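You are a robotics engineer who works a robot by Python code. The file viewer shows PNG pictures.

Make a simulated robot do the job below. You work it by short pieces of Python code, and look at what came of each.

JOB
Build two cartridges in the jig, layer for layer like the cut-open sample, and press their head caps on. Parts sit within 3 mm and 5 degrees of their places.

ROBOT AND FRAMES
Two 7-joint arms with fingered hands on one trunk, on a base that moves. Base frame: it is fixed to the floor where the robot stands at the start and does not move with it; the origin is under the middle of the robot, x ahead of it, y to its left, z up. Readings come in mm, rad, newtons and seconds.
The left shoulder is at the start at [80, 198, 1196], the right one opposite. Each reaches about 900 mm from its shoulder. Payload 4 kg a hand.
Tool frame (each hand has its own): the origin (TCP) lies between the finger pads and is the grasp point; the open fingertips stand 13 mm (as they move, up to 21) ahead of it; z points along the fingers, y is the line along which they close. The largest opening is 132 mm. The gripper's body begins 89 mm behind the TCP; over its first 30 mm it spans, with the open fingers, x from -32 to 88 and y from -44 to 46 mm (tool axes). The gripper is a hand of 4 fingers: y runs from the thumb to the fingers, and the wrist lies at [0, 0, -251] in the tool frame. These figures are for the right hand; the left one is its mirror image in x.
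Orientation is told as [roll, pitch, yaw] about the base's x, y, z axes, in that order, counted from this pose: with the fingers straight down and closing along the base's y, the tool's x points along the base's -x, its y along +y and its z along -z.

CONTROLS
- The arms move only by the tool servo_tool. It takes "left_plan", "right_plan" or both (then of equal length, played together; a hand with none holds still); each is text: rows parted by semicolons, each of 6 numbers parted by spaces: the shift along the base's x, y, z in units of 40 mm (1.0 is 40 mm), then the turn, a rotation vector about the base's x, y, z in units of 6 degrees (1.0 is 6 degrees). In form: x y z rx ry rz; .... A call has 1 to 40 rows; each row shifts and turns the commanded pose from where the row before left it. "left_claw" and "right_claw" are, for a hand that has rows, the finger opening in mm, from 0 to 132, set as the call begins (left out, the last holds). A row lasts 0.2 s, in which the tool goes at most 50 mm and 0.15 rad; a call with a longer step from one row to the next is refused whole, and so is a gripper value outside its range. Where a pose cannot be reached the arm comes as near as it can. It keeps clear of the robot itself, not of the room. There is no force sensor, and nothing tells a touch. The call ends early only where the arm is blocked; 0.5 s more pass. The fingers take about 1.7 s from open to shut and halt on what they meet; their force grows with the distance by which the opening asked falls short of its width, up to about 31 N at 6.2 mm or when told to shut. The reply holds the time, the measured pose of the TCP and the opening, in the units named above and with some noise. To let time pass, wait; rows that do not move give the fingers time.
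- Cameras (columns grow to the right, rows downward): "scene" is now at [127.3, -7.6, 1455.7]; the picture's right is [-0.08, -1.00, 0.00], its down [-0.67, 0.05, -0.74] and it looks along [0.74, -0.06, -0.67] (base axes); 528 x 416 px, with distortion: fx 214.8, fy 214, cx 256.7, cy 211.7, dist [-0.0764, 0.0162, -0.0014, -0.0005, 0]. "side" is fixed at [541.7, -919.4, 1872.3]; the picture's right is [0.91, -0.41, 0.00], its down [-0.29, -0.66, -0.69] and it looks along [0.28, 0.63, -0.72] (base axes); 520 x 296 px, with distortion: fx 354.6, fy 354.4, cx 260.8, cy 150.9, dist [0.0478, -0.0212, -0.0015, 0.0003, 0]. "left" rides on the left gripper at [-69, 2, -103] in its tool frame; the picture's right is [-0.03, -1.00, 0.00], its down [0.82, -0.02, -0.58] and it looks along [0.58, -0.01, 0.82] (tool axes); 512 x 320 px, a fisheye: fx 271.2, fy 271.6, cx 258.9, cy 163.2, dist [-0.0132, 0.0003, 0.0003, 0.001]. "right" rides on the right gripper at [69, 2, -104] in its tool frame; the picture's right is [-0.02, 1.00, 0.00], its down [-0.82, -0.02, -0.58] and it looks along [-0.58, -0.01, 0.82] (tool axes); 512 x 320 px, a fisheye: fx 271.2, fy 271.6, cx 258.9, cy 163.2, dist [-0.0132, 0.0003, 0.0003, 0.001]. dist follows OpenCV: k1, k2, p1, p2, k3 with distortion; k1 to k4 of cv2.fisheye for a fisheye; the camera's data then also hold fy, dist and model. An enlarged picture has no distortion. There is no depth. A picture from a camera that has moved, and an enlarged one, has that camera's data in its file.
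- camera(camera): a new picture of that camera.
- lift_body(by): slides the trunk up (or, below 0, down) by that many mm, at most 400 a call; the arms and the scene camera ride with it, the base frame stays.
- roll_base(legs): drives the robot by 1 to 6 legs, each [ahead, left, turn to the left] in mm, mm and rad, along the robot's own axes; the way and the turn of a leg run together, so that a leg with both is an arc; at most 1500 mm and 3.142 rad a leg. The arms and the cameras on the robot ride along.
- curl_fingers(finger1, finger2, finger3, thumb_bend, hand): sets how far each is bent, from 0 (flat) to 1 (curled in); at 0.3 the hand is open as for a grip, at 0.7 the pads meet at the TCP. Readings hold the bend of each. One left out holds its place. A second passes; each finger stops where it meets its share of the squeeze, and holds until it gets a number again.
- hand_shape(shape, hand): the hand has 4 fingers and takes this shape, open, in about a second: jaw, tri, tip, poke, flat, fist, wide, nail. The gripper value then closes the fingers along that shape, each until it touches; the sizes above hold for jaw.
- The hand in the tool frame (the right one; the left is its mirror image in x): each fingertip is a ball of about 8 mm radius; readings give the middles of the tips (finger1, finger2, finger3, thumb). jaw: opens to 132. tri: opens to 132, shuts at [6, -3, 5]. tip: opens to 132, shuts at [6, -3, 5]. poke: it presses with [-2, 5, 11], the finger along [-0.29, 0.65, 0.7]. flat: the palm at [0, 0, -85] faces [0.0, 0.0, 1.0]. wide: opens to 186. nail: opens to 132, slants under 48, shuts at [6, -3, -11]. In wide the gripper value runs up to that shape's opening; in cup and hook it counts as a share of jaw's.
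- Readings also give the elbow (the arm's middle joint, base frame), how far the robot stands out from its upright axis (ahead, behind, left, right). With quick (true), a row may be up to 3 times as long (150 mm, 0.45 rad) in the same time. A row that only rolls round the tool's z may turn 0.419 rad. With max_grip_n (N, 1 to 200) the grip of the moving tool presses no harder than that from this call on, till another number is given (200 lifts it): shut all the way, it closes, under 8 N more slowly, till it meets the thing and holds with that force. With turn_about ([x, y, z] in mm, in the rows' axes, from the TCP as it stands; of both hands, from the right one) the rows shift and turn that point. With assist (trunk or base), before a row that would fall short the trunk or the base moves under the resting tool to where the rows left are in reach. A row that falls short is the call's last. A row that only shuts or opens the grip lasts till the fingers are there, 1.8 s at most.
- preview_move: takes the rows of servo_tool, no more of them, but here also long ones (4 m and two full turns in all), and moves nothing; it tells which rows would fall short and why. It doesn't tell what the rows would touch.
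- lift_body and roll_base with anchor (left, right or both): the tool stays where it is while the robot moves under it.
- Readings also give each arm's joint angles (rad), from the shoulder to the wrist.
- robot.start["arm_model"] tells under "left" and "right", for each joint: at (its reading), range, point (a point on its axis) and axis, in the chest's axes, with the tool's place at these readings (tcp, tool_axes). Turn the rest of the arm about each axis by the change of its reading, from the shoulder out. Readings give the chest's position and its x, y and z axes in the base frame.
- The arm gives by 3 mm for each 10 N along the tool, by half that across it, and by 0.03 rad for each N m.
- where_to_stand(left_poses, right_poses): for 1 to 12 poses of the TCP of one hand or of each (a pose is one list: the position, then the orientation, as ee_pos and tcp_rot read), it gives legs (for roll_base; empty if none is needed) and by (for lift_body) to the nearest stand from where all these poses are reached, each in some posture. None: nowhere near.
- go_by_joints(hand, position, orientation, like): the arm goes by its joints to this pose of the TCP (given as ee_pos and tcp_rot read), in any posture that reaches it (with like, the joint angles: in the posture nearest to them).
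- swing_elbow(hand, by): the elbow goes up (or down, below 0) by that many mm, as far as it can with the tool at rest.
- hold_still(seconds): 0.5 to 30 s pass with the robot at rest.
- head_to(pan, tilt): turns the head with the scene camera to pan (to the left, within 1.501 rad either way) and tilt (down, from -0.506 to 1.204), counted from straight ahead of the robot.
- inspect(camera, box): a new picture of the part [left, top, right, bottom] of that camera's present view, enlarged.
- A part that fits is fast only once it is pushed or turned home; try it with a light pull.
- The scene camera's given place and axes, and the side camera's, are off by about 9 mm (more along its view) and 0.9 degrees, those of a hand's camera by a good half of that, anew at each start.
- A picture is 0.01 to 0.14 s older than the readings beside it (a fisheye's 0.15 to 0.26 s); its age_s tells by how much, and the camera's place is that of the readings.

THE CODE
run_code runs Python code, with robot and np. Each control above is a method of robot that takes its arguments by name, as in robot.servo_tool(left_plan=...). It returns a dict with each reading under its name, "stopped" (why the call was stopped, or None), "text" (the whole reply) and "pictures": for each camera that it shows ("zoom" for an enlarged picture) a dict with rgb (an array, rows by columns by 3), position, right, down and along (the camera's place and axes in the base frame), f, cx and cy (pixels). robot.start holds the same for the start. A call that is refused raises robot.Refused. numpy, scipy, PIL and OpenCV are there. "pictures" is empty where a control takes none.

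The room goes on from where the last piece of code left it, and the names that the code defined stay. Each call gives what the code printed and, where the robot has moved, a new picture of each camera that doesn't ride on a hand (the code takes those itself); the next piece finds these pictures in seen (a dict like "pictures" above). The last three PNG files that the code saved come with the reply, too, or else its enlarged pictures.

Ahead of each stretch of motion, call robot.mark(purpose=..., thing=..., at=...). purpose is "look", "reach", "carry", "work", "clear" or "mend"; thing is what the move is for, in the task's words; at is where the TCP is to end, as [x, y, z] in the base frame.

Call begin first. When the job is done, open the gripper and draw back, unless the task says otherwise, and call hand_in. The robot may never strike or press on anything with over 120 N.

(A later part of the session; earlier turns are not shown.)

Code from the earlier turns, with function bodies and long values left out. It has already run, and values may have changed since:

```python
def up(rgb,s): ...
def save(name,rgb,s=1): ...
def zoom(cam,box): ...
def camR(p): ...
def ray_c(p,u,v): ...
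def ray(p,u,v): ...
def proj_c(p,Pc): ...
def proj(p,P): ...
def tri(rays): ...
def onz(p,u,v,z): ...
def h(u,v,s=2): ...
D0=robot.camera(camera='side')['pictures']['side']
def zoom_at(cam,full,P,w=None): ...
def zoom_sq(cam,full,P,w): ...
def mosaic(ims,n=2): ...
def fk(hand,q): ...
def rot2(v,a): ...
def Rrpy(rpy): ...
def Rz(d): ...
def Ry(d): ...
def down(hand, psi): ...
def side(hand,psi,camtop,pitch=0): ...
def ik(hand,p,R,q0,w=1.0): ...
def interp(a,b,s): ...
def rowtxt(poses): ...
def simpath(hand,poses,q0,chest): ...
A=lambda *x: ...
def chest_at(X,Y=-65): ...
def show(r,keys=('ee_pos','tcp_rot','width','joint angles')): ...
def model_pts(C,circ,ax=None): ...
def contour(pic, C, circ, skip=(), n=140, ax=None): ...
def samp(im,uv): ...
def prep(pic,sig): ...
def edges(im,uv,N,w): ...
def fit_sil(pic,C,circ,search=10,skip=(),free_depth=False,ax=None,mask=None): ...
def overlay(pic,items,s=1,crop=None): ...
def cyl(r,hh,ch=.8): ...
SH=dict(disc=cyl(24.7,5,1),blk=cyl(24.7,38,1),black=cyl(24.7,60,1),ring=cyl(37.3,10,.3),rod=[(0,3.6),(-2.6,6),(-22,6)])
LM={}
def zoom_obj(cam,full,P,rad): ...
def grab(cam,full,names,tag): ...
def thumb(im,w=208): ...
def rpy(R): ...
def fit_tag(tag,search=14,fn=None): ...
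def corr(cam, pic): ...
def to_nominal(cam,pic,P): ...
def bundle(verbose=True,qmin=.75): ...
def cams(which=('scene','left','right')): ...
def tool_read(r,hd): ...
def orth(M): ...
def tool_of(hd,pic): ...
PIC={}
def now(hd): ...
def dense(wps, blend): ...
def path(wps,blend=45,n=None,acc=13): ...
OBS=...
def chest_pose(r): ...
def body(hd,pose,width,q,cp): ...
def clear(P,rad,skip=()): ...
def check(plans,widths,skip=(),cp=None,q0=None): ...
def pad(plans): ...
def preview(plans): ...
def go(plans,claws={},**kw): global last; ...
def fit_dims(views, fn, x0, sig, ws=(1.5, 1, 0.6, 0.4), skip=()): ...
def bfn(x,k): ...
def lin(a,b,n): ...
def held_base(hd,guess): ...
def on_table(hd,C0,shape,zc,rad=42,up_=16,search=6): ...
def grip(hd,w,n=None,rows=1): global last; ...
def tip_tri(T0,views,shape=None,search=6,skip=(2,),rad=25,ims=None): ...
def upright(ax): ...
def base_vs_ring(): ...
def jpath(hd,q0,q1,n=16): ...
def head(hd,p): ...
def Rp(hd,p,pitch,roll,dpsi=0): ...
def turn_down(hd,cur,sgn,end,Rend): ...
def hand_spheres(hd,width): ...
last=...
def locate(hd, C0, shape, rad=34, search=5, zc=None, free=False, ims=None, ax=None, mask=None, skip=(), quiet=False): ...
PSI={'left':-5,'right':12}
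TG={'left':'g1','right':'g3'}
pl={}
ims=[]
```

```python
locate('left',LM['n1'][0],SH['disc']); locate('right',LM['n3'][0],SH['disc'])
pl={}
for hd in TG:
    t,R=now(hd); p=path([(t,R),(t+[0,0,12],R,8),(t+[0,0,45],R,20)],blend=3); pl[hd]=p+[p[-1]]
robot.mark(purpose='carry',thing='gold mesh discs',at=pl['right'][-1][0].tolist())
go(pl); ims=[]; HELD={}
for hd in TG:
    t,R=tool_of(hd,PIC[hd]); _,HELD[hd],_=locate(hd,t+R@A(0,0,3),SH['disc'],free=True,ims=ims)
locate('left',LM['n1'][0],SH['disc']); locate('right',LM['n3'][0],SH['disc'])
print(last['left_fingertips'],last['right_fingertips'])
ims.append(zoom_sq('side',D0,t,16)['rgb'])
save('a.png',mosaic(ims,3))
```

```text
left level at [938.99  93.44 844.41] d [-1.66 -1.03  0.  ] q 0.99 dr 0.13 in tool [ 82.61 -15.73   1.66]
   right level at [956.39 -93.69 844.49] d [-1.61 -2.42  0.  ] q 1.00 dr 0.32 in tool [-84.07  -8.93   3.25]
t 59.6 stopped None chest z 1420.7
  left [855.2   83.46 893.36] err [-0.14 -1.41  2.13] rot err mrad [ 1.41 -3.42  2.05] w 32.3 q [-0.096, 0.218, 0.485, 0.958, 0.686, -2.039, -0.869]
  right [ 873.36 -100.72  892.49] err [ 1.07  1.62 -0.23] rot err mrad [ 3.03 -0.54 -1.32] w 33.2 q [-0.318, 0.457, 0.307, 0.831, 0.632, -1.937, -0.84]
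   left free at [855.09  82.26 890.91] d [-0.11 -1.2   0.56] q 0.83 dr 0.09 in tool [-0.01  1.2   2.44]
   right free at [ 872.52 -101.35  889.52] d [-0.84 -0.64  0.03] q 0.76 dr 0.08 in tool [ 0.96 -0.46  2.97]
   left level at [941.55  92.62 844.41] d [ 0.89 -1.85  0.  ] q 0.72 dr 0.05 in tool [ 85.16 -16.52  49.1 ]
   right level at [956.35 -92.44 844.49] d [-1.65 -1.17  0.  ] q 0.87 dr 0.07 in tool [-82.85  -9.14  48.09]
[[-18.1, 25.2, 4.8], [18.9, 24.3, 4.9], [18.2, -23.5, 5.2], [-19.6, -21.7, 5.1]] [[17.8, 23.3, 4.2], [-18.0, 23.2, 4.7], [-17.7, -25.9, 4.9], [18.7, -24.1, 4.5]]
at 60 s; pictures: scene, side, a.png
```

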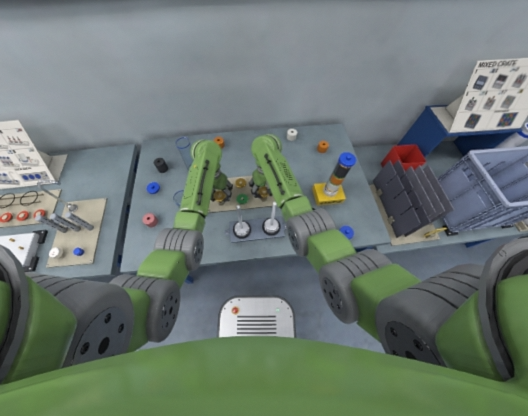

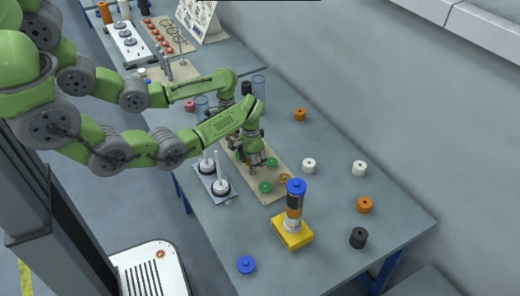

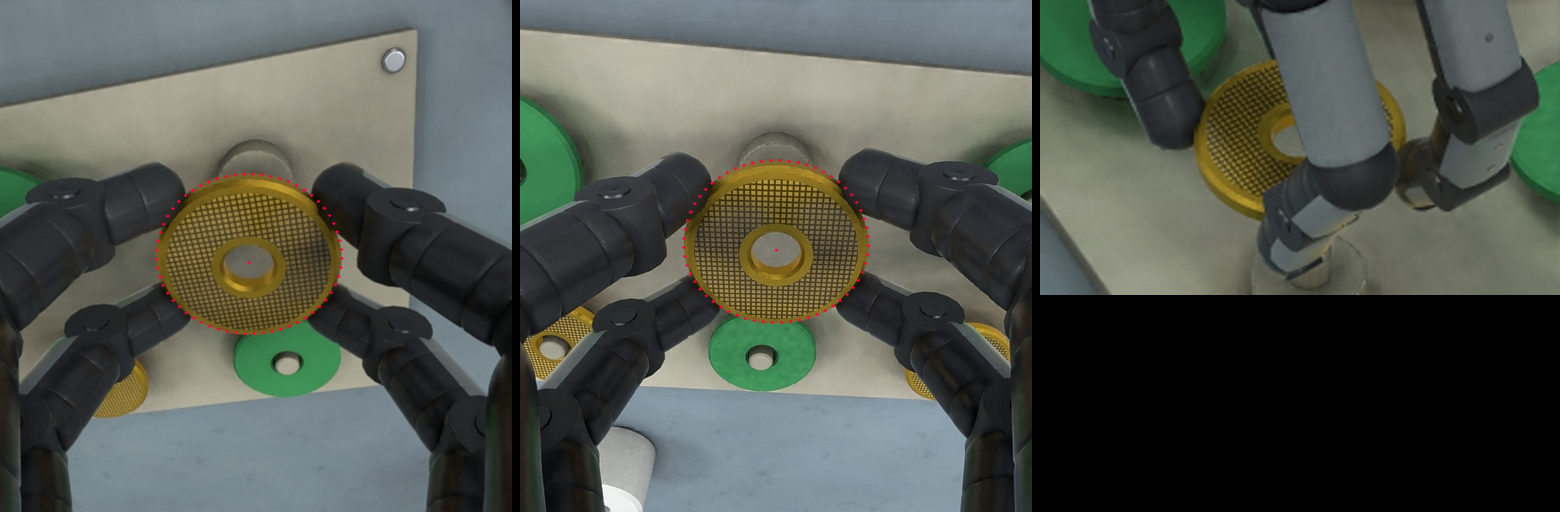

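```python
ROD={'R':A(736.8,-127.6,1037.6),'L':A(724.8,-7.8,1037.6)}
def fwd(psi): return A(np.cos(np.radians(psi)),np.sin(np.radians(psi)),0)
def look_pose(hd,rod,bottom,psi,gap=22,ahead=30): return (ROD[rod]+ahead*fwd(psi)+[0,0,bottom+gap],down(hd,psi))
a=now('right'); b=now('left'); lp=look_pose('right','R',5.5,12)
pl={'right':path([a,(A(862,-104,1010),lp[1]),(lp[0]+[40,8,4],lp[1]),lp+(25,)],blend=50),'left':path([b,(A(850,85,1020),b[1]),(A(815,75,1068),down('left',-10))],blend=50)}
pl['right']+= [pl['right'][-1]]*2
check(pl,{}); 
if preview(pl):
    robot.mark(purpose='carry',thing='gold mesh disc onto the right rod',at=(ROD['R']+[0,0,-75]).tolist())
    go(pl); ims=[]
    t,R=tool_of('right',PIC['right']); Cd,HELD['right'],_=locate('right',t+R@HELD['right'],SH['disc'],free=True,ims=ims)
    Ct,it,_=locate('right',ROD['R'],SH['rod'],rad=18,search=6,skip=(2,),ims=ims)
    locate('right',LM['ringR'][0],SH['ring'],rad=50,ims=ims)
    save('a.png',mosaic(ims,3)); save('b.png',PIC['right']['rgb'],2)
```

```text
left 8 rows; ik err 0.0 clear (46, 't1', 4, 'row', 3) q [-0.13 -0.09  1.24  0.88  1.18 -2.74 -0.43]
right 11 rows; ik err 0.0 clear (21, 'rodR', 12, 'row', 9) q [-0.35 -0.23  1.33  0.94  1.2  -2.76 -0.24]
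arm to arm 71 row 0
every row is in reach
t 61.9 stopped None chest z 1424.8
  right [ 766.35 -122.39 1065.34] err [ 0.21 -1.03  0.24] rot err mrad [-5.17 -2.98  1.88] w 32.7 q [-0.353, -0.208, 1.248, 1.019, 1.272, -2.843, -0.162]
  left [ 815.6    76.17 1068.28] err [0.6  1.17 0.28] rot err mrad [ 3.29  2.71 -5.14] w 32.7 q [-0.126, -0.091, 1.21, 0.908, 1.187, -2.744, -0.429]
   right free at [ 765.44 -122.93 1062.32] d [-0.08  0.12 -0.05] q 0.74 dr 0.01 in tool [ 1.01 -0.32  3.02]
   right level at [ 736.24 -128.15 1037.6 ] d [-0.56 -0.55  0.  ] q 1.00 dr -0.03 in tool [30.7   0.84 27.68]
   right level at [ 735.53 -128.73  837.61] d [-1.05 -1.44  0.  ] q 0.91 dr -0.49 in tool [ 31.89   1.56 227.67]
at 62 s; pictures: scene, side, a.png, b.png
```

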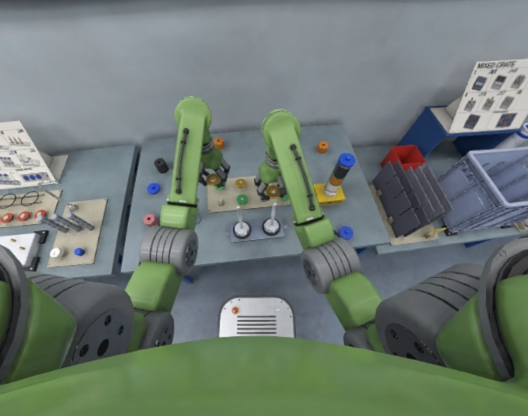

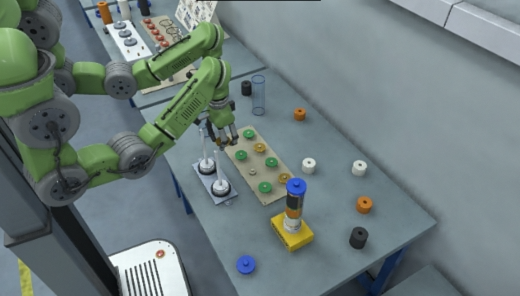

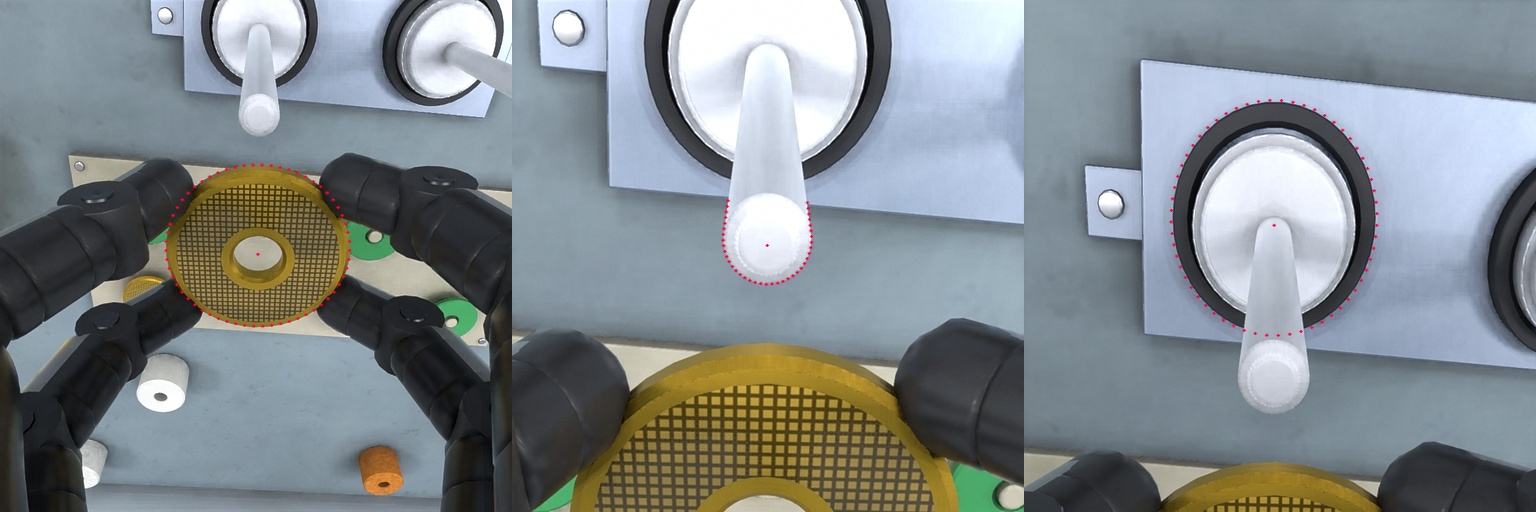

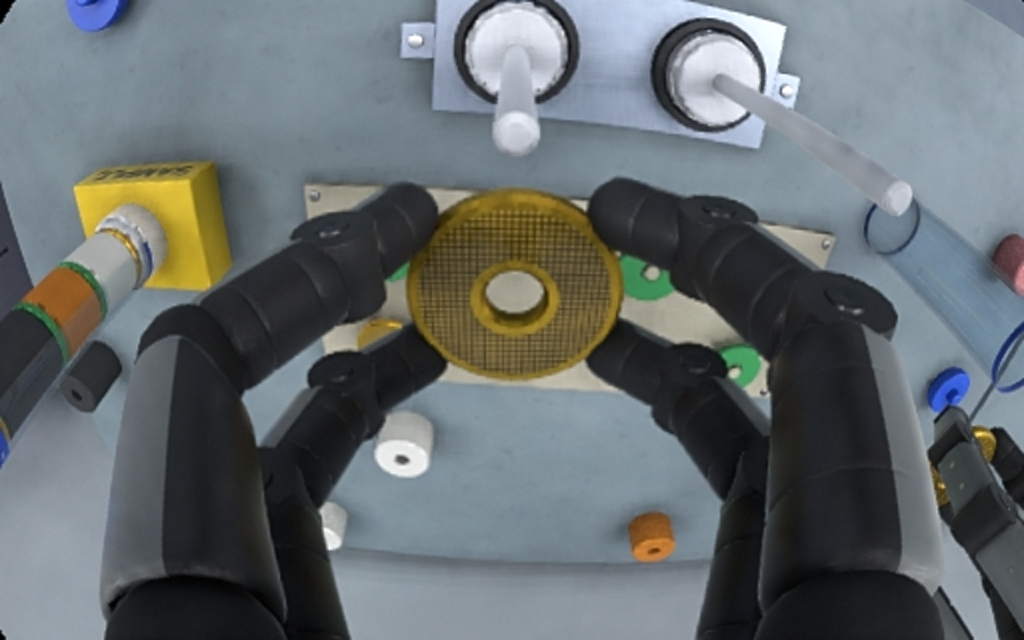

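```python
ring_it=R.T@(A(735.53,-128.73,837.61)-t); tip_minus_ring=Ct-A(735.53,-128.73,837.61)
Rd=down('right',12); tg=Ct+[0,0,5.5]-Rd@HELD['right']
p=path([(t,R),(tg+[0,0,10],Rd,14),(tg,Rd,6)],blend=10); go({'right':p+[p[-1]]*2})
ims=[]; t,R=tool_of('right',PIC['right']); Cd,HELD['right'],_=locate('right',t+R@HELD['right'],SH['disc'],free=True,ims=ims)
Cr,_,_=locate('right',LM['ringR'][0],SH['ring'],rad=50,ims=ims); T=Cr+tip_minus_ring; print('tip - disc',T-Cd)
c=corr('right',zoom_obj('right',PIC['right'],Cd,12)); ims.append(overlay(c,[(T,SH['rod'][:2])]))
c=corr('side',zoom_sq('side',D0,ROD['R'],12)); ims.append(overlay(c,[(Cd,SH['disc']),(ROD['R'],SH['rod'])]))
save('a.png',mosaic(ims,2))
```

```text
t 63.3 stopped None chest z 1428.0
  right [ 736.57 -127.22 1047.3 ] err [-0.6   0.4   1.18] rot err mrad [ 3.29  4.95 -1.15] w 32.7 q [-0.36, -0.36, 1.283, 1.1, 1.18, -2.73, -0.253]
   right free at [ 735.76 -127.67 1044.01] d [ 0.13  0.06 -0.27] q 0.82 dr -0.04 in tool [ 0.87 -0.29  3.29]
   right level at [ 736.   -128.94  837.61] d [-0.57 -1.65  0.  ] q 0.93 dr -0.21 in tool [  0.04  -2.46 209.69]
tip - disc [ 0.95 -0.69 -6.41]
at 63 s; pictures: scene, side, a.png
```

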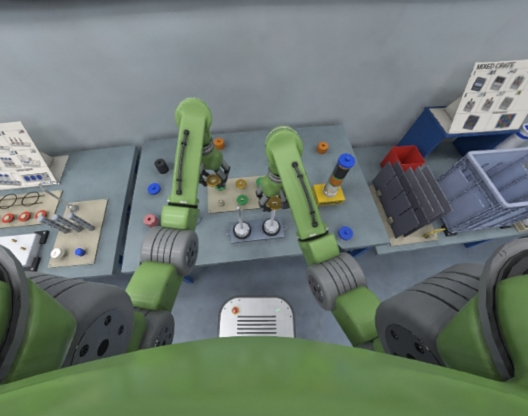

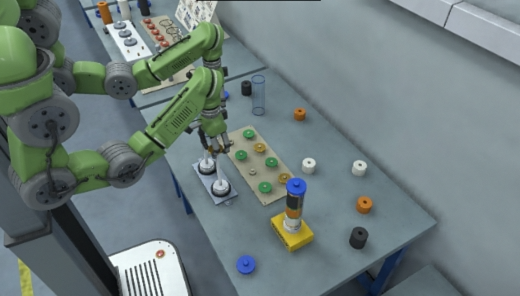

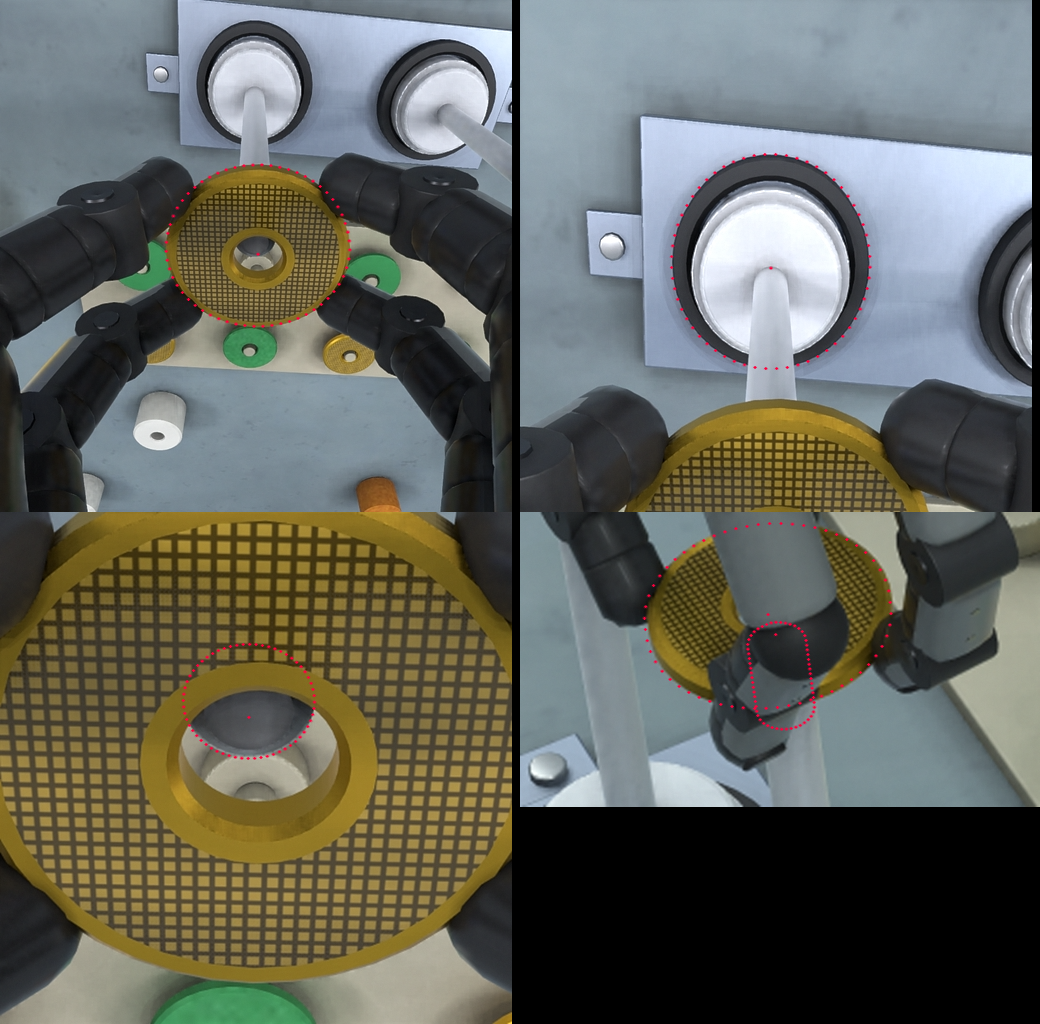

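```python
d=A(*(T-Cd)[:2],0); z0=t[2]
p=[(t,R)]+[(t+d+[0,0,-dz],R) for dz in (2,6,11)]+path([(t+d+[0,0,-11],R),(A(*(t+d)[:2],ROD['R'][2]-75),R,22)])[1:]
robot.mark(purpose='carry',thing='gold mesh disc onto the right rod',at=p[-1][0].tolist())
go({'right':p+[p[-1]]}); ims=[]
t,R=tool_of('right',PIC['right']); Cd,it,_=locate('right',t+R@HELD['right'],SH['disc'],free=True,ims=ims)
ims.append(PIC['right']['rgb']); ims.append(zoom_sq('side',D0,ROD['R']-[0,0,30],26)['rgb']); save('a.png',mosaic(ims,3))
```

```text
t 65.6 stopped None chest z 1428.0
  right [ 737.5  -126.81  961.55] err [-0.02  1.1  -1.05] rot err mrad [-0.84 -5.31  1.45] w 32.2 q [-0.361, -0.267, 0.908, 1.246, 0.916, -2.407, -0.515]
   right free at [ 736.71 -126.78  957.95] d [ 0.    0.49 -0.31] q 0.66 dr -0.05 in tool [0.77 0.18 3.61]
at 66 s; pictures: scene, side, a.png
```

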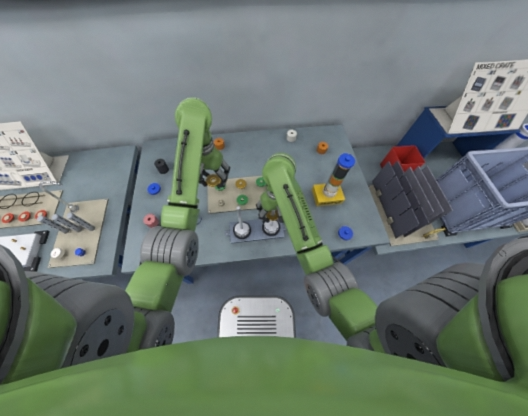

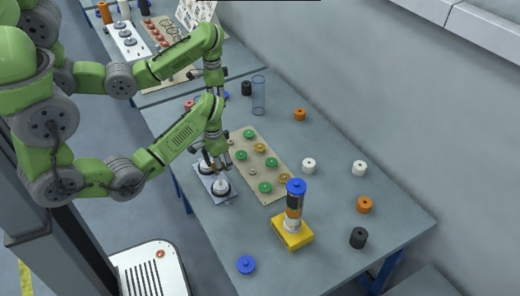

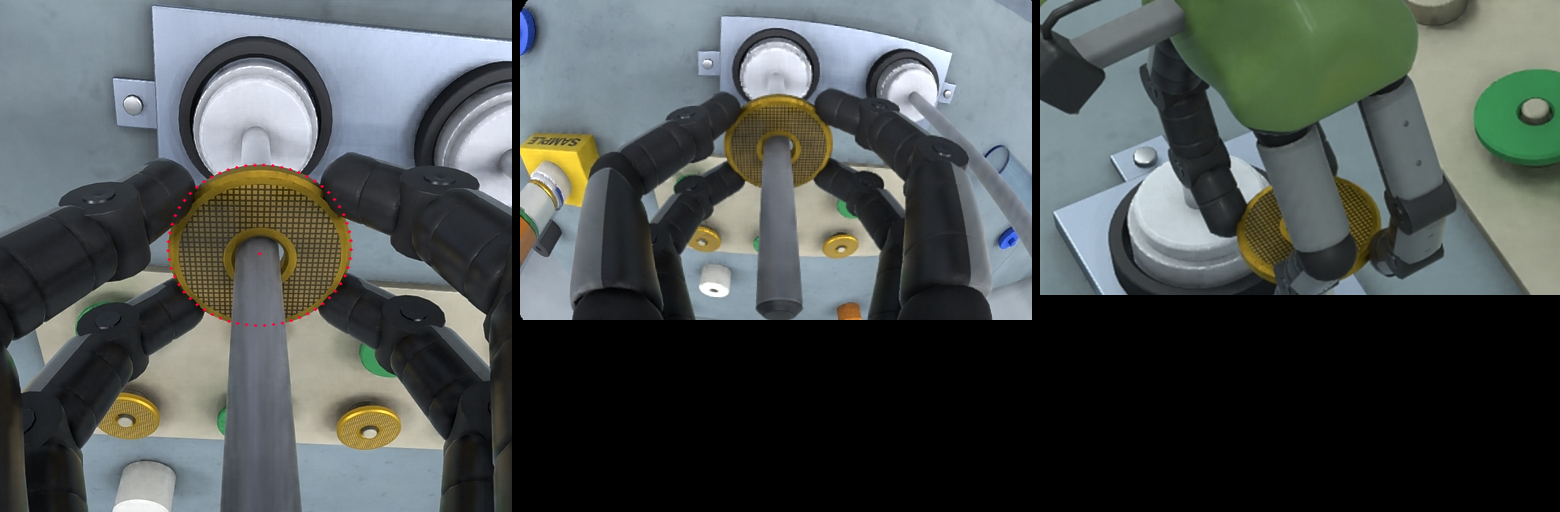

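```python
def tilt(hd,psi,deg): return Rz(psi)@Ry(-deg)@Rz(-psi)@down(hd,psi)
a=now('right'); b=now('left'); lp=look_pose('left','L',5.5,-12)
pr=[a]*3+path([a,(A(*a[0][:2],1068),a[1],35),(A(850,-225,1085),tilt('right',5,3)),(A(915,-256,1000),tilt('right',0,6))],blend=22)
pL=[b]*8+path([b,(lp[0]+[30,5,3],lp[1]),lp+(25,)],blend=30)
pl={'right':pr,'left':pL+[pL[-1]]*2}
check(pl,dict(right=54),skip=('rodR',)); check({'right':pr},dict(right=54))
if preview(pl):
    robot.mark(purpose='carry',thing='gold mesh disc onto the left rod',at=(ROD['L']+[0,0,-75]).tolist())
    go(pl,dict(right=54)); ims=[]
    t,R=tool_of('left',PIC['left']); Cd,HELD['left'],_=locate('left',t+R@HELD['left'],SH['disc'],free=True,ims=ims)
    Ct,it,_=locate('left',ROD['L'],SH['rod'],rad=18,search=6,skip=(2,),ims=ims)
    Cr0,_,_=locate('left',LM['ringL'][0],SH['ring'],rad=50,ims=ims)
    ims.append(zoom_sq('side',D0,A(736,-128,870),16)['rgb'])
    save('a.png',mosaic(ims,2))
```

```text
left 16 rows; ik err 0.0 clear (21, 'rodL', 0, 'row', 14) q [-0.37 -0.28  1.33  0.98  1.19 -2.74 -0.22]
right 15 rows; ik err 0.0 clear (38, 'sample', 16, 'row', 15) q [-0.02  0.33  0.63  0.89  0.75 -2.16 -0.81]
arm to arm 102 row 7
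right 15 rows; ik err 0.0 clear (9, 'rodR', 25, 'row', 0) q [-0.02  0.33  0.63  0.89  0.75 -2.16 -0.81]
arm to arm 101 row 7
every row is in reach
t 71.0 stopped None chest z 1427.2
  right [ 915.3  -257.59 1000.08] err [ 0.3  -1.59  0.08] rot err mrad [0.52 2.64 0.76] w 53.7 q [-0.017, 0.333, 0.609, 0.922, 0.771, -2.192, -0.792]
  left [ 754.44  -14.46 1065.2 ] err [ 0.29 -0.42  0.1 ] rot err mrad [ 0.7  -0.18 -0.44] w 33.0 q [-0.367, -0.356, 1.48, 0.85, 1.059, -2.594, -0.349]
   left free at [ 754.65  -15.32 1063.12] d [0.47 0.31 0.36] q 0.76 dr 0.01 in tool [0.38 0.8  2.09]
   left level at [ 724.98   -9.08 1037.6 ] d [ 0.18 -1.28  0.  ] q 0.65 dr -0.08 in tool [-29.93   0.9   27.6 ]
   left level at [725.54  -9.27 837.61] d [ 0.95 -1.19  0.  ] q 0.91 dr -0.39 in tool [-29.35   1.11 227.59]
at 71 s; pictures: scene, side, a.png
```

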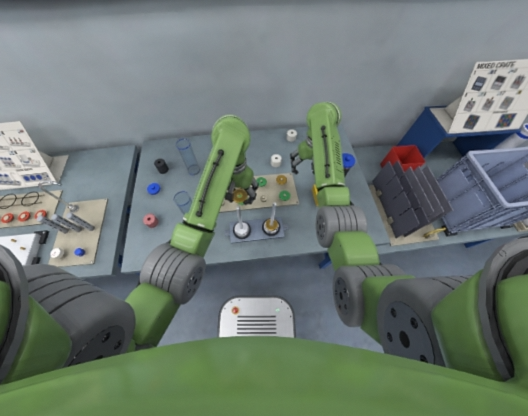

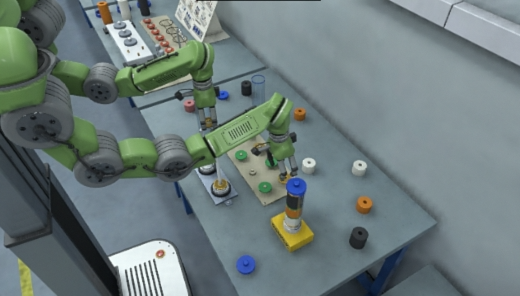

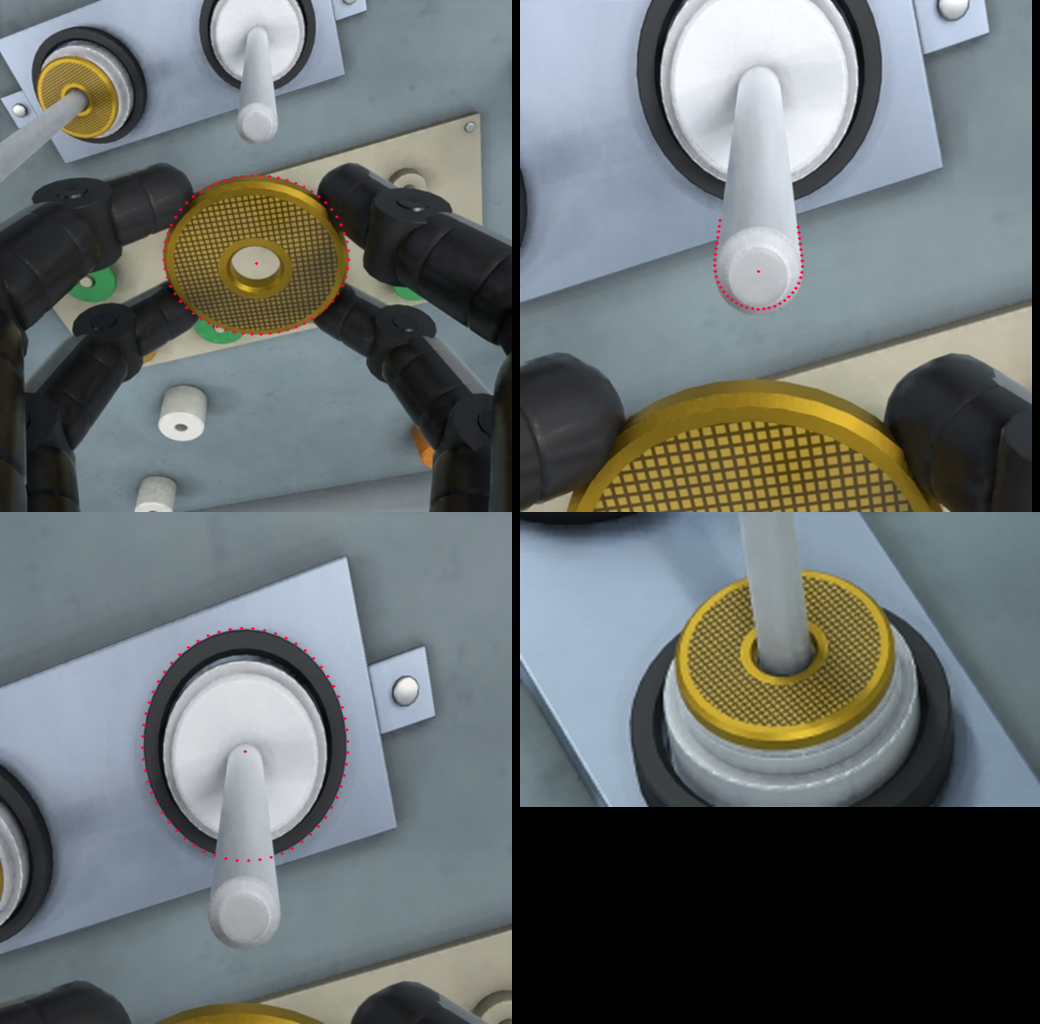

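```python
ST={}
def aim(hd,rod,Ct,Cr0,half,psi,Rd=None,gap=3):
    # bring the held part's middle over the tip
    t,R=tool_of(hd,PIC[hd]); ST['tmr']=Ct-Cr0; Rd=down(hd,psi) if Rd is None else Rd
    tg=Ct+[0,0,half+gap]-Rd@HELD[hd]
    p=path([(t,R),(tg+[0,0,10],Rd,14),(tg,Rd,6)],blend=10); go({hd:p+[p[-1]]*2})
def verify(hd,rod,shape,rad=34):
    ims=[]; t,R=tool_of(hd,PIC[hd]); Cd,it,q=locate(hd,t+R@HELD[hd],shape,free=True,ims=ims,rad=rad,search=2)
    Cr,_,q2=locate(hd,LM['ring'+rod][0],SH['ring'],rad=50,ims=ims); T=Cr+ST['tmr']; print('tip - part',T-Cd)
    c=corr(hd,zoom_obj(hd,PIC[hd],Cd,14)); ims.append(overlay(c,[(T,SH['rod'][:2])]))
    save('a.png',mosaic(ims,3)); return T-Cd
aim('left','L',Ct+0.6*fwd(-12),Cr0,2.5,-12); d=verify('left','L',SH['disc'])
```

```text
t 72.7 stopped None chest z 1422.5
  left [ 724.59   -8.79 1045.67] err [-0.77 -0.44  0.48] rot err mrad [-0.58 -0.87 -1.89] w 32.8 q [-0.38, -0.513, 1.503, 0.972, 1.033, -2.562, -0.36]
   left free at [ 724.76   -9.51 1043.7 ] d [-0.03  0.15  0.12] q 0.69 dr 0.03 in tool [0.32 0.66 1.96]
   left level at [725.93 -10.23 837.61] d [ 1.34 -2.15  0.  ] q 0.94 dr -0.29 in tool [  1.41   1.05 208.06]
tip - part [ 1.19 -0.66 -6.1 ]
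at 73 s; pictures: scene, side, a.png
```

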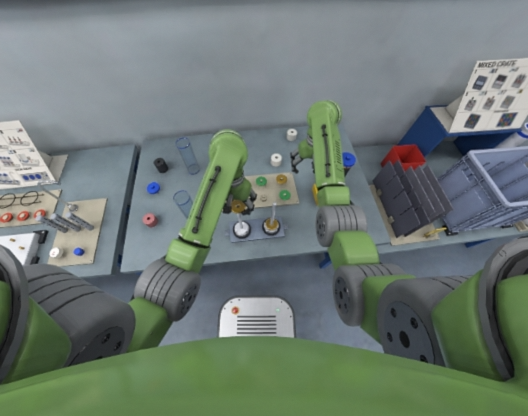

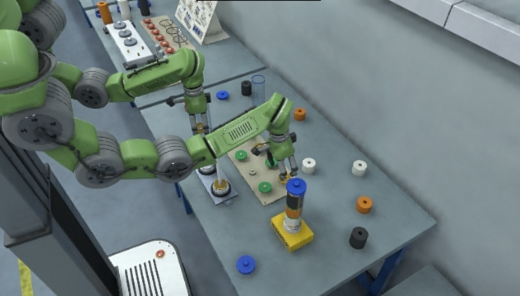

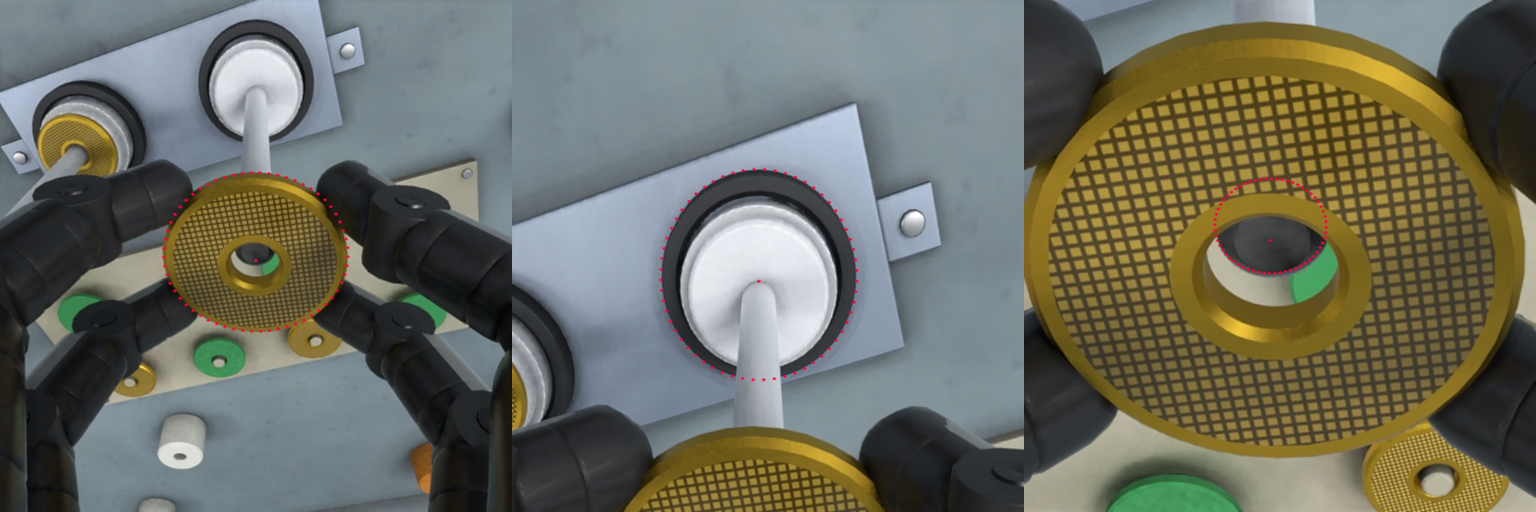

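```python
def thread(hd,rod,d,zend,v=22):
    t,R=tool_of(hd,PIC[hd]); d=A(*d[:2],0); zend=max(zend,ROD[rod][2]-76)
    if t[2]-zend>16:
        p=[(t,R)]+[(t+d+[0,0,-dz],R) for dz in (1.5,5.5,11)]+path([(t+d+[0,0,-11],R),(A(*(t+d)[:2],zend),R,v)])[1:]
    else:
        p=[(t,R)]+[(t+d+[0,0,-dz],R) for dz in np.array([.12,.45,.8,1])*(t[2]-zend)]
    go({hd:p+[p[-1]]})
def seen_held(hd,shape,rad=34):
    ims=[]; t,R=tool_of(hd,PIC[hd]); Cd,it,q=locate(hd,t+R@HELD[hd],shape,free=True,ims=ims,rad=rad,search=2)
    print('  shift in hand',it-HELD[hd]); ims.append(PIC[hd]['rgb']); ims.append(zoom_sq('side',D0,Cd-[0,0,10],30)['rgb']); save('a.png',mosaic(ims,3)); return Cd
thread('left','L',d,0); seen_held('left',SH['disc'])
# plan of the far stand
cp=chest_pose(last); XF=608; cpF=(cp[0]+[XF-cp[0][0],0,0],cp[1]); dXF=XF-cp[0][0]
gw1=LM['w1'][0]+[0,0,12]; gw2=LM['w2'][0]+[0,0,12]
check({'left':[(gw1,down('left',-35))],'right':[(gw2,tilt('right',0,6))]},dict(left=54,right=54),cp=cpF,skip=('w1','w2'))
```

```text
t 75.0 stopped None chest z 1422.5
  left [724.68  -8.68 960.37] err [-1.09  0.77 -1.23] rot err mrad [ 0.91 -1.68  1.71] w 20.4 q [-0.38, -0.44, 1.197, 1.054, 0.826, -2.276, -0.567]
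   left free at [727.89 -10.13 958.59] d [ 2.99 -0.59  0.31] q 0.34 dr -0.09 in tool [3.44 0.76 1.78]
  shift in hand [ 3.05 -0.04 -0.3 ]
left 0 rows; ik err 0.0 clear (114, 'rodL', 36, 'row', 0) q [-0.64  0.3   0.54  0.62  0.54 -1.75 -0.99]
right 0 rows; ik err 0.0 clear (23, 'wall', 'row', 0) q [-0.02  0.68  0.11  0.58  0.44 -1.51 -1.12]
arm to arm -10 row 0
at 75 s; pictures: scene, side, a.png
```

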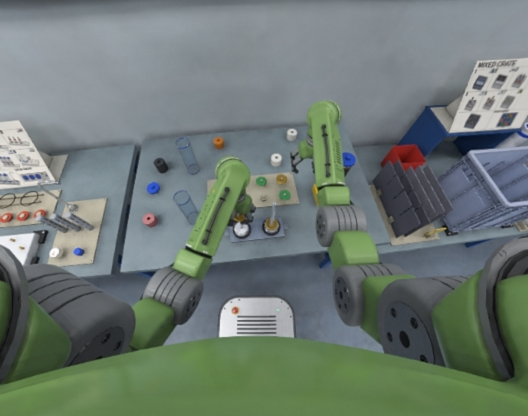

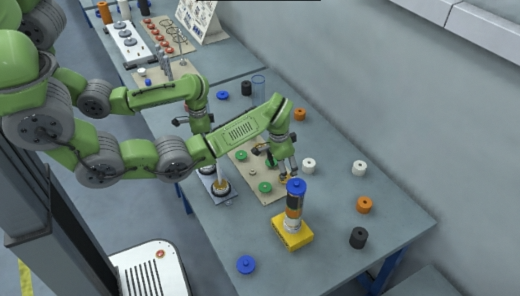

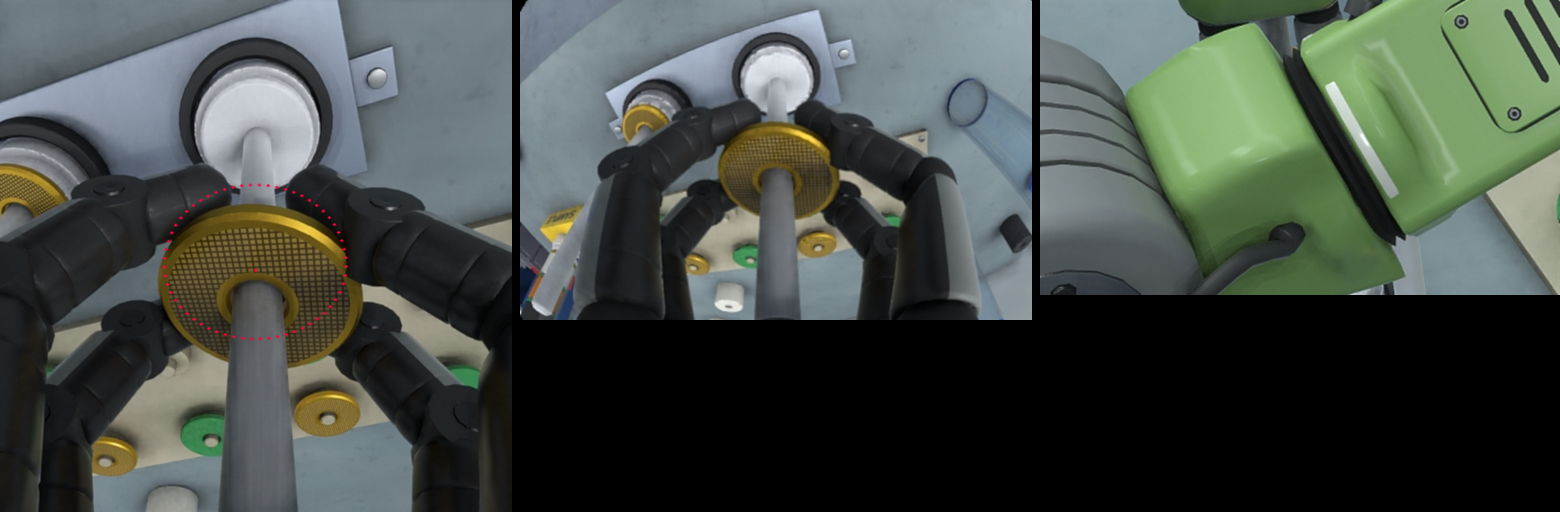

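```python
for Y in (-110,-130,-150):
    cpF=(A(XF,Y,cp[0][2]),cp[1]); print(Y)
    for psi in (-35,):
        check({'left':[(gw1,down('left',psi))],'right':[(gw2,tilt('right',5,6))]},dict(left=54,right=54),cp=cpF,skip=('w1','w2'))
        check({'left':[(gw1+[0,0,60],down('left',psi))],'right':[(gw2+[0,0,60],tilt('right',5,6))]},dict(left=54,right=54),cp=cpF,skip=('w1','w2'))
print(last['stands out'])
```

```text
-110
left 0 rows; ik err 0.0 clear (93, 'rodL', 36, 'row', 0) q [-0.56  0.14  0.65  0.71  0.57 -1.81 -1.05]
right 0 rows; ik err 0.0 clear (22, 'wall', 'row', 0) q [-0.1   0.7   0.1   0.57  0.43 -1.49 -1.13]
arm to arm 5 row 0
left 0 rows; ik err 0.0 clear (100, 'rodL', 36, 'row', 0) q [-0.56  0.06  0.81  0.78  0.68 -2.03 -0.93]
right 0 rows; ik err 0.0 clear (22, 'wall', 'row', 0) q [-0.1   0.56  0.29  0.73  0.55 -1.78 -1.01]
arm to arm 1 row 0
-130
left 0 rows; ik err 0.0 clear (86, 'rodL', 36, 'row', 0) q [-0.52  0.08  0.68  0.74  0.57 -1.83 -1.07]
right 0 rows; ik err 0.0 clear (22, 'wall', 'row', 0) q [-0.14  0.72  0.08  0.55  0.42 -1.48 -1.1 ]
arm to arm 9 row 0
left 0 rows; ik err 0.0 clear (93, 'rodL', 36, 'row', 0) q [-0.52  0.01  0.84  0.81  0.69 -2.05 -0.96]
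right 0 rows; ik err 0.0 clear (22, 'wall', 'row', 0) q [-0.14  0.57  0.28  0.72  0.55 -1.77 -0.98]
arm to arm 7 row 0
-150
left 0 rows; ik err 0.0 clear (80, 'rodL', 36, 'row', 0) q [-0.49  0.03  0.71  0.77  0.58 -1.84 -1.11]
right 0 rows; ik err 0.0 clear (22, 'wall', 'row', 0) q [-0.17  0.75  0.06  0.53  0.41 -1.46 -1.07]
arm to arm 13 row 0
left 0 rows; ik err 0.0 clear (88, 'rodL', 36, 'row', 0) q [-0.49 -0.04  0.87  0.84  0.7  -2.07 -0.99]
right 0 rows; ik err 0.0 clear (22, 'wall', 'row', 0) q [-0.17  0.59  0.27  0.7   0.54 -1.76 -0.95]
arm to arm 11 row 0
[656.0, 275.0, 296.0, 275.0]
at 75 s; pictures: none, as the robot has not moved
```

```python
b=now('left')
pL=[b]*3+path([b,(A(*b[0][:2],1068),b[1],35),(A(830,70,1075),down('left',-5)),(A(885,98,1000),down('left',0))],blend=22)
pl={'left':pL}; qs=check(pl,dict(left=54),skip=('rodL',))
for f in (0,.25,.5,.75,1):
    o=A(dXF*f,0,0); check({'left':[(pL[-1][0]+o,pL[-1][1])],'right':[(now('right')[0]+o,tool_of('right',PIC['right'])[1])]},dict(left=54,right=54),cp=(cp[0]+o,cp[1]),q0=qs)
if preview(pl):
    robot.mark(purpose='clear',thing='gold mesh disc',at=pL[-1][0].tolist())
    go(pl,dict(left=54))
    save('a.png',zoom_sq('scene',robot.camera(camera='scene')['pictures']['scene'],A(730,-68,900),34)['rgb'],2)
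```

```text
left 14 rows; ik err 0.0 clear (52, 'rodR', 22, 'row', 0) q [-0.06  0.22  0.91  0.66  0.8  -2.24 -0.7 ]
arm to arm 144 row 0
left 0 rows; ik err 0.0 clear (61, 't1', 1, 'row', 0) q [-0.06  0.22  0.91  0.66  0.8  -2.24 -0.7 ]
right 0 rows; ik err 0.0 clear (37, 'sample', 16, 'row', 0) q [-0.01  0.35  0.59  0.93  0.78 -2.21 -0.79]
arm to arm 238 row 0
left 0 rows; ik err 0.0 clear (73, 't2', 14, 'row', 0) q [-0.06  0.22  0.91  0.66  0.8  -2.24 -0.7 ]
right 0 rows; ik err 0.0 clear (71, 'sample', 16, 'row', 0) q [-0.01  0.35  0.59  0.93  0.78 -2.21 -0.79]
arm to arm 238 row 0
left 0 rows; ik err 0.0 clear (53, 't2', 14, 'row', 0) q [-0.06  0.22  0.91  0.66  0.8  -2.24 -0.7 ]
right 0 rows; ik err 0.0 clear (95, 'sample', 31, 'row', 0) q [-0.01  0.35  0.59  0.93  0.78 -2.21 -0.79]
arm to arm 238 row 0
left 0 rows; ik err 0.0 clear (67, 't2', 2, 'row', 0) q [-0.06  0.22  0.91  0.66  0.8  -2.24 -0.7 ]
right 0 rows; ik err 0.0 clear (88, 'sample', 36, 'row', 0) q [-0.01  0.35  0.59  0.93  0.78 -2.21 -0.79]
arm to arm 238 row 0
left 0 rows; ik err 0.0 clear (30, 'wall', 'row', 0) q [-0.06  0.22  0.91  0.66  0.8  -2.24 -0.7 ]
right 0 rows; ik err 0.0 clear (48, 'wall', 'row', 0) q [-0.01  0.35  0.59  0.93  0.78 -2.21 -0.79]
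arm to arm 238 row 0
every row is in reach
t 79.0 stopped None chest z 1423.5
  left [ 886.33   99.84 1000.39] err [1.33 1.84 0.39] rot err mrad [-1.7   4.47  3.09] w 53.3 q [-0.058, 0.218, 0.902, 0.675, 0.817, -2.257, -0.688]
at 79 s; pictures: scene, side, a.png
```

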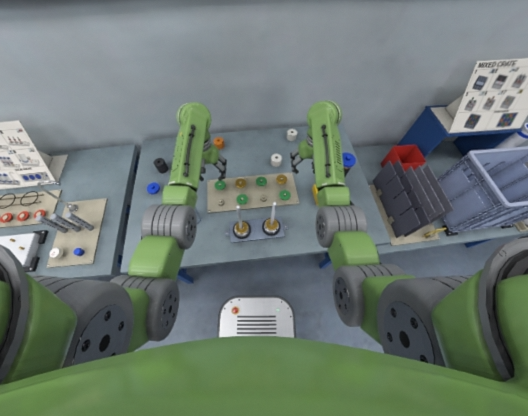

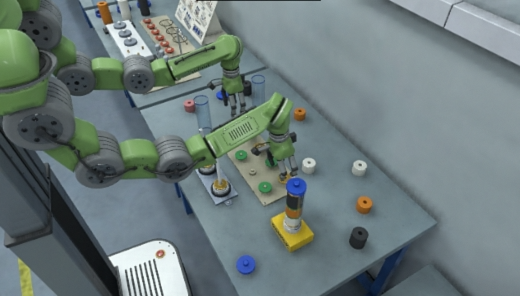

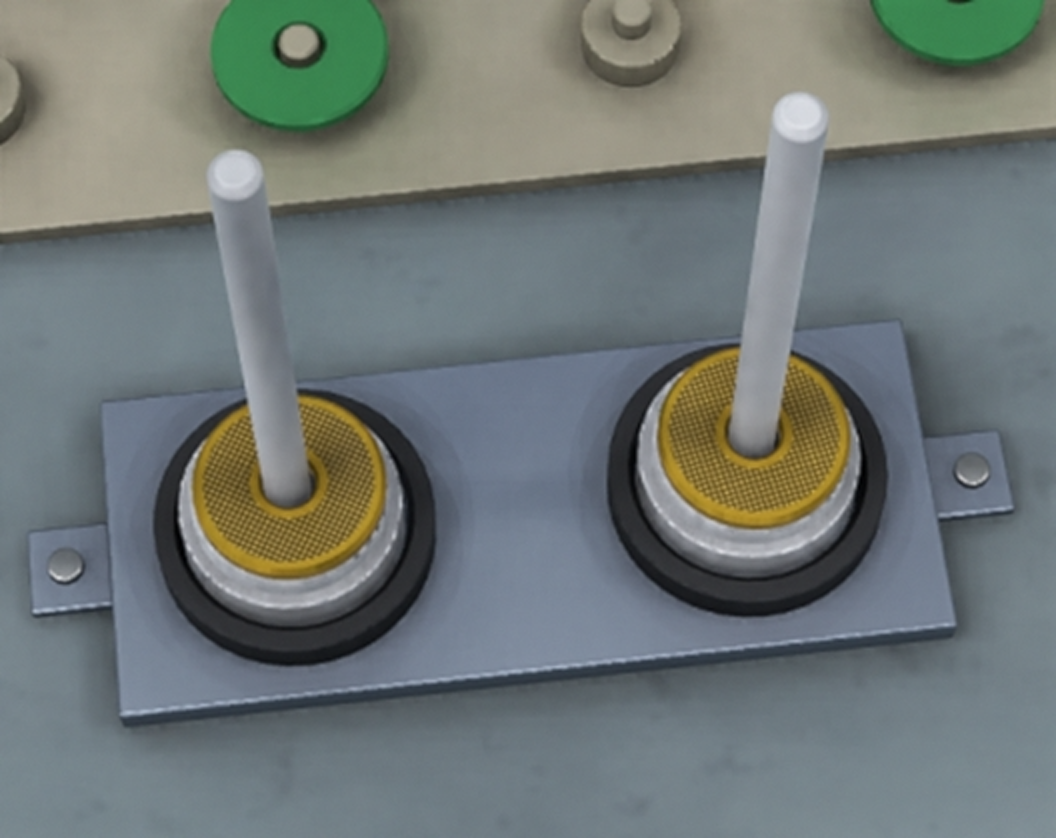

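```python
OBS['stackL']=(724.8,-7.8,30,868); OBS['stackR']=(736.8,-127.6,30,868)
robot.mark(purpose='reach',thing='white block and orange block',at=gw2.tolist())
last=robot.roll_base(legs=[[308,0,0]]); show(last)
a=now('right'); b=now('left')
go2=LM['o2'][0]+[0,0,12]
pl={'right':path([a,(gw2+[0,0,55],tilt('right',0,6),25)]),'left':path([b,(go2+[0,0,55],down('left',0),25)])}
pl={hd:p+[p[-1]]*4 for hd,p in pl.items()}
check(pl,dict(left=54,right=54)); preview(pl)
```

```text
t 81.8 stopped None base [606.8, -62.6, -0.0] chest [610.2, -63.4, 1423.3]
left [1196.9, 102.1, 1000.0] [0.004, -0.002, -3.131] 53.3 [-0.059, 0.22, 0.902, 0.675, 0.815, -2.257, -0.688]
right [1228.7, -253.3, 1001.4] [0.0, -0.103, 0.011] 53.7 [-0.017, 0.335, 0.604, 0.941, 0.787, -2.218, -0.777]
left 10 rows; ik err 0.0 clear (26, 'wall', 'row', 4) q [-0.03  0.3   0.63  0.67  0.63 -1.94 -0.91]
right 10 rows; ik err 0.0 clear (23, 'wall', 'row', 6) q [-0.01  0.53  0.29  0.76  0.55 -1.78 -1.01]
arm to arm 240 row 0
every row is in reach
at 82 s; pictures: scene, side
```

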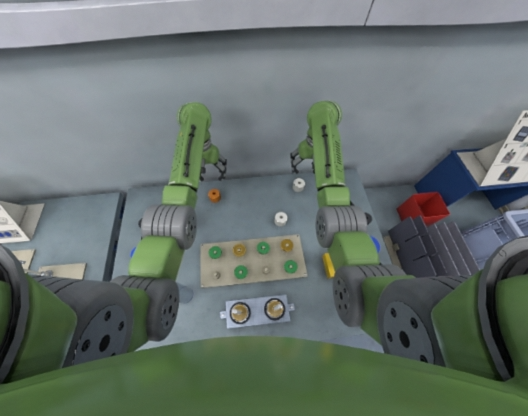

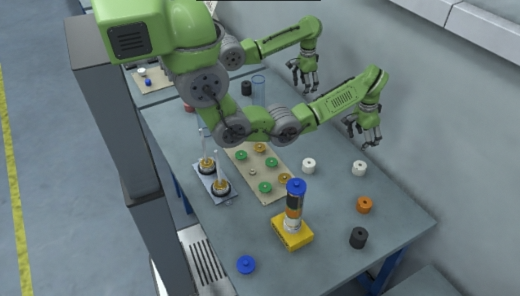

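```python
go(pl); ims=[]; TG={'left':'o2','right':'w2'}; CT={}
for hd in TG:
    CT[hd],_,_=locate(hd,LM[TG[hd]][0],SH['blk'],rad=42,search=8,ims=ims); locate(hd,CT[hd],SH['blk'],rad=42,search=2,free=True)
save('a.png',mosaic(ims))
```

```text
t 84.5 stopped None chest z 1423.3
  right [1250.79 -256.11  906.54] err [-0.22  0.04 -2.39] rot err mrad [ 0.12  0.63 -0.22] w 53.7 q [-0.014, 0.511, 0.307, 0.775, 0.559, -1.794, -1.0]
  left [1197.51  118.03  908.27] err [ 0.34  0.28 -0.64] rot err mrad [-1.4  -1.06  1.01] w 53.3 q [-0.028, 0.278, 0.641, 0.677, 0.634, -1.939, -0.909]
   left level at [1196.2   116.89  841.91] d [-0.96 -0.86  0.  ] q 1.00 dr -0.02 in tool [-1.38  1.04 66.36]
   left free at [1196.41  116.9   841.41] d [ 0.2   0.01 -0.5 ] q 1.00 dr -0.07 in tool [-1.17  1.03 66.86]
   right level at [1247.18 -257.07  841.93] d [-3.83 -0.92  0.  ] q 1.00 dr -0.13 in tool [10.3  -0.97 63.89]
   right free at [1248.25 -257.16  839.56] d [ 1.07 -0.09 -2.37] q 0.98 dr -0.38 in tool [ 9.48 -1.07 66.35]
at 85 s; pictures: scene, side, a.png
```

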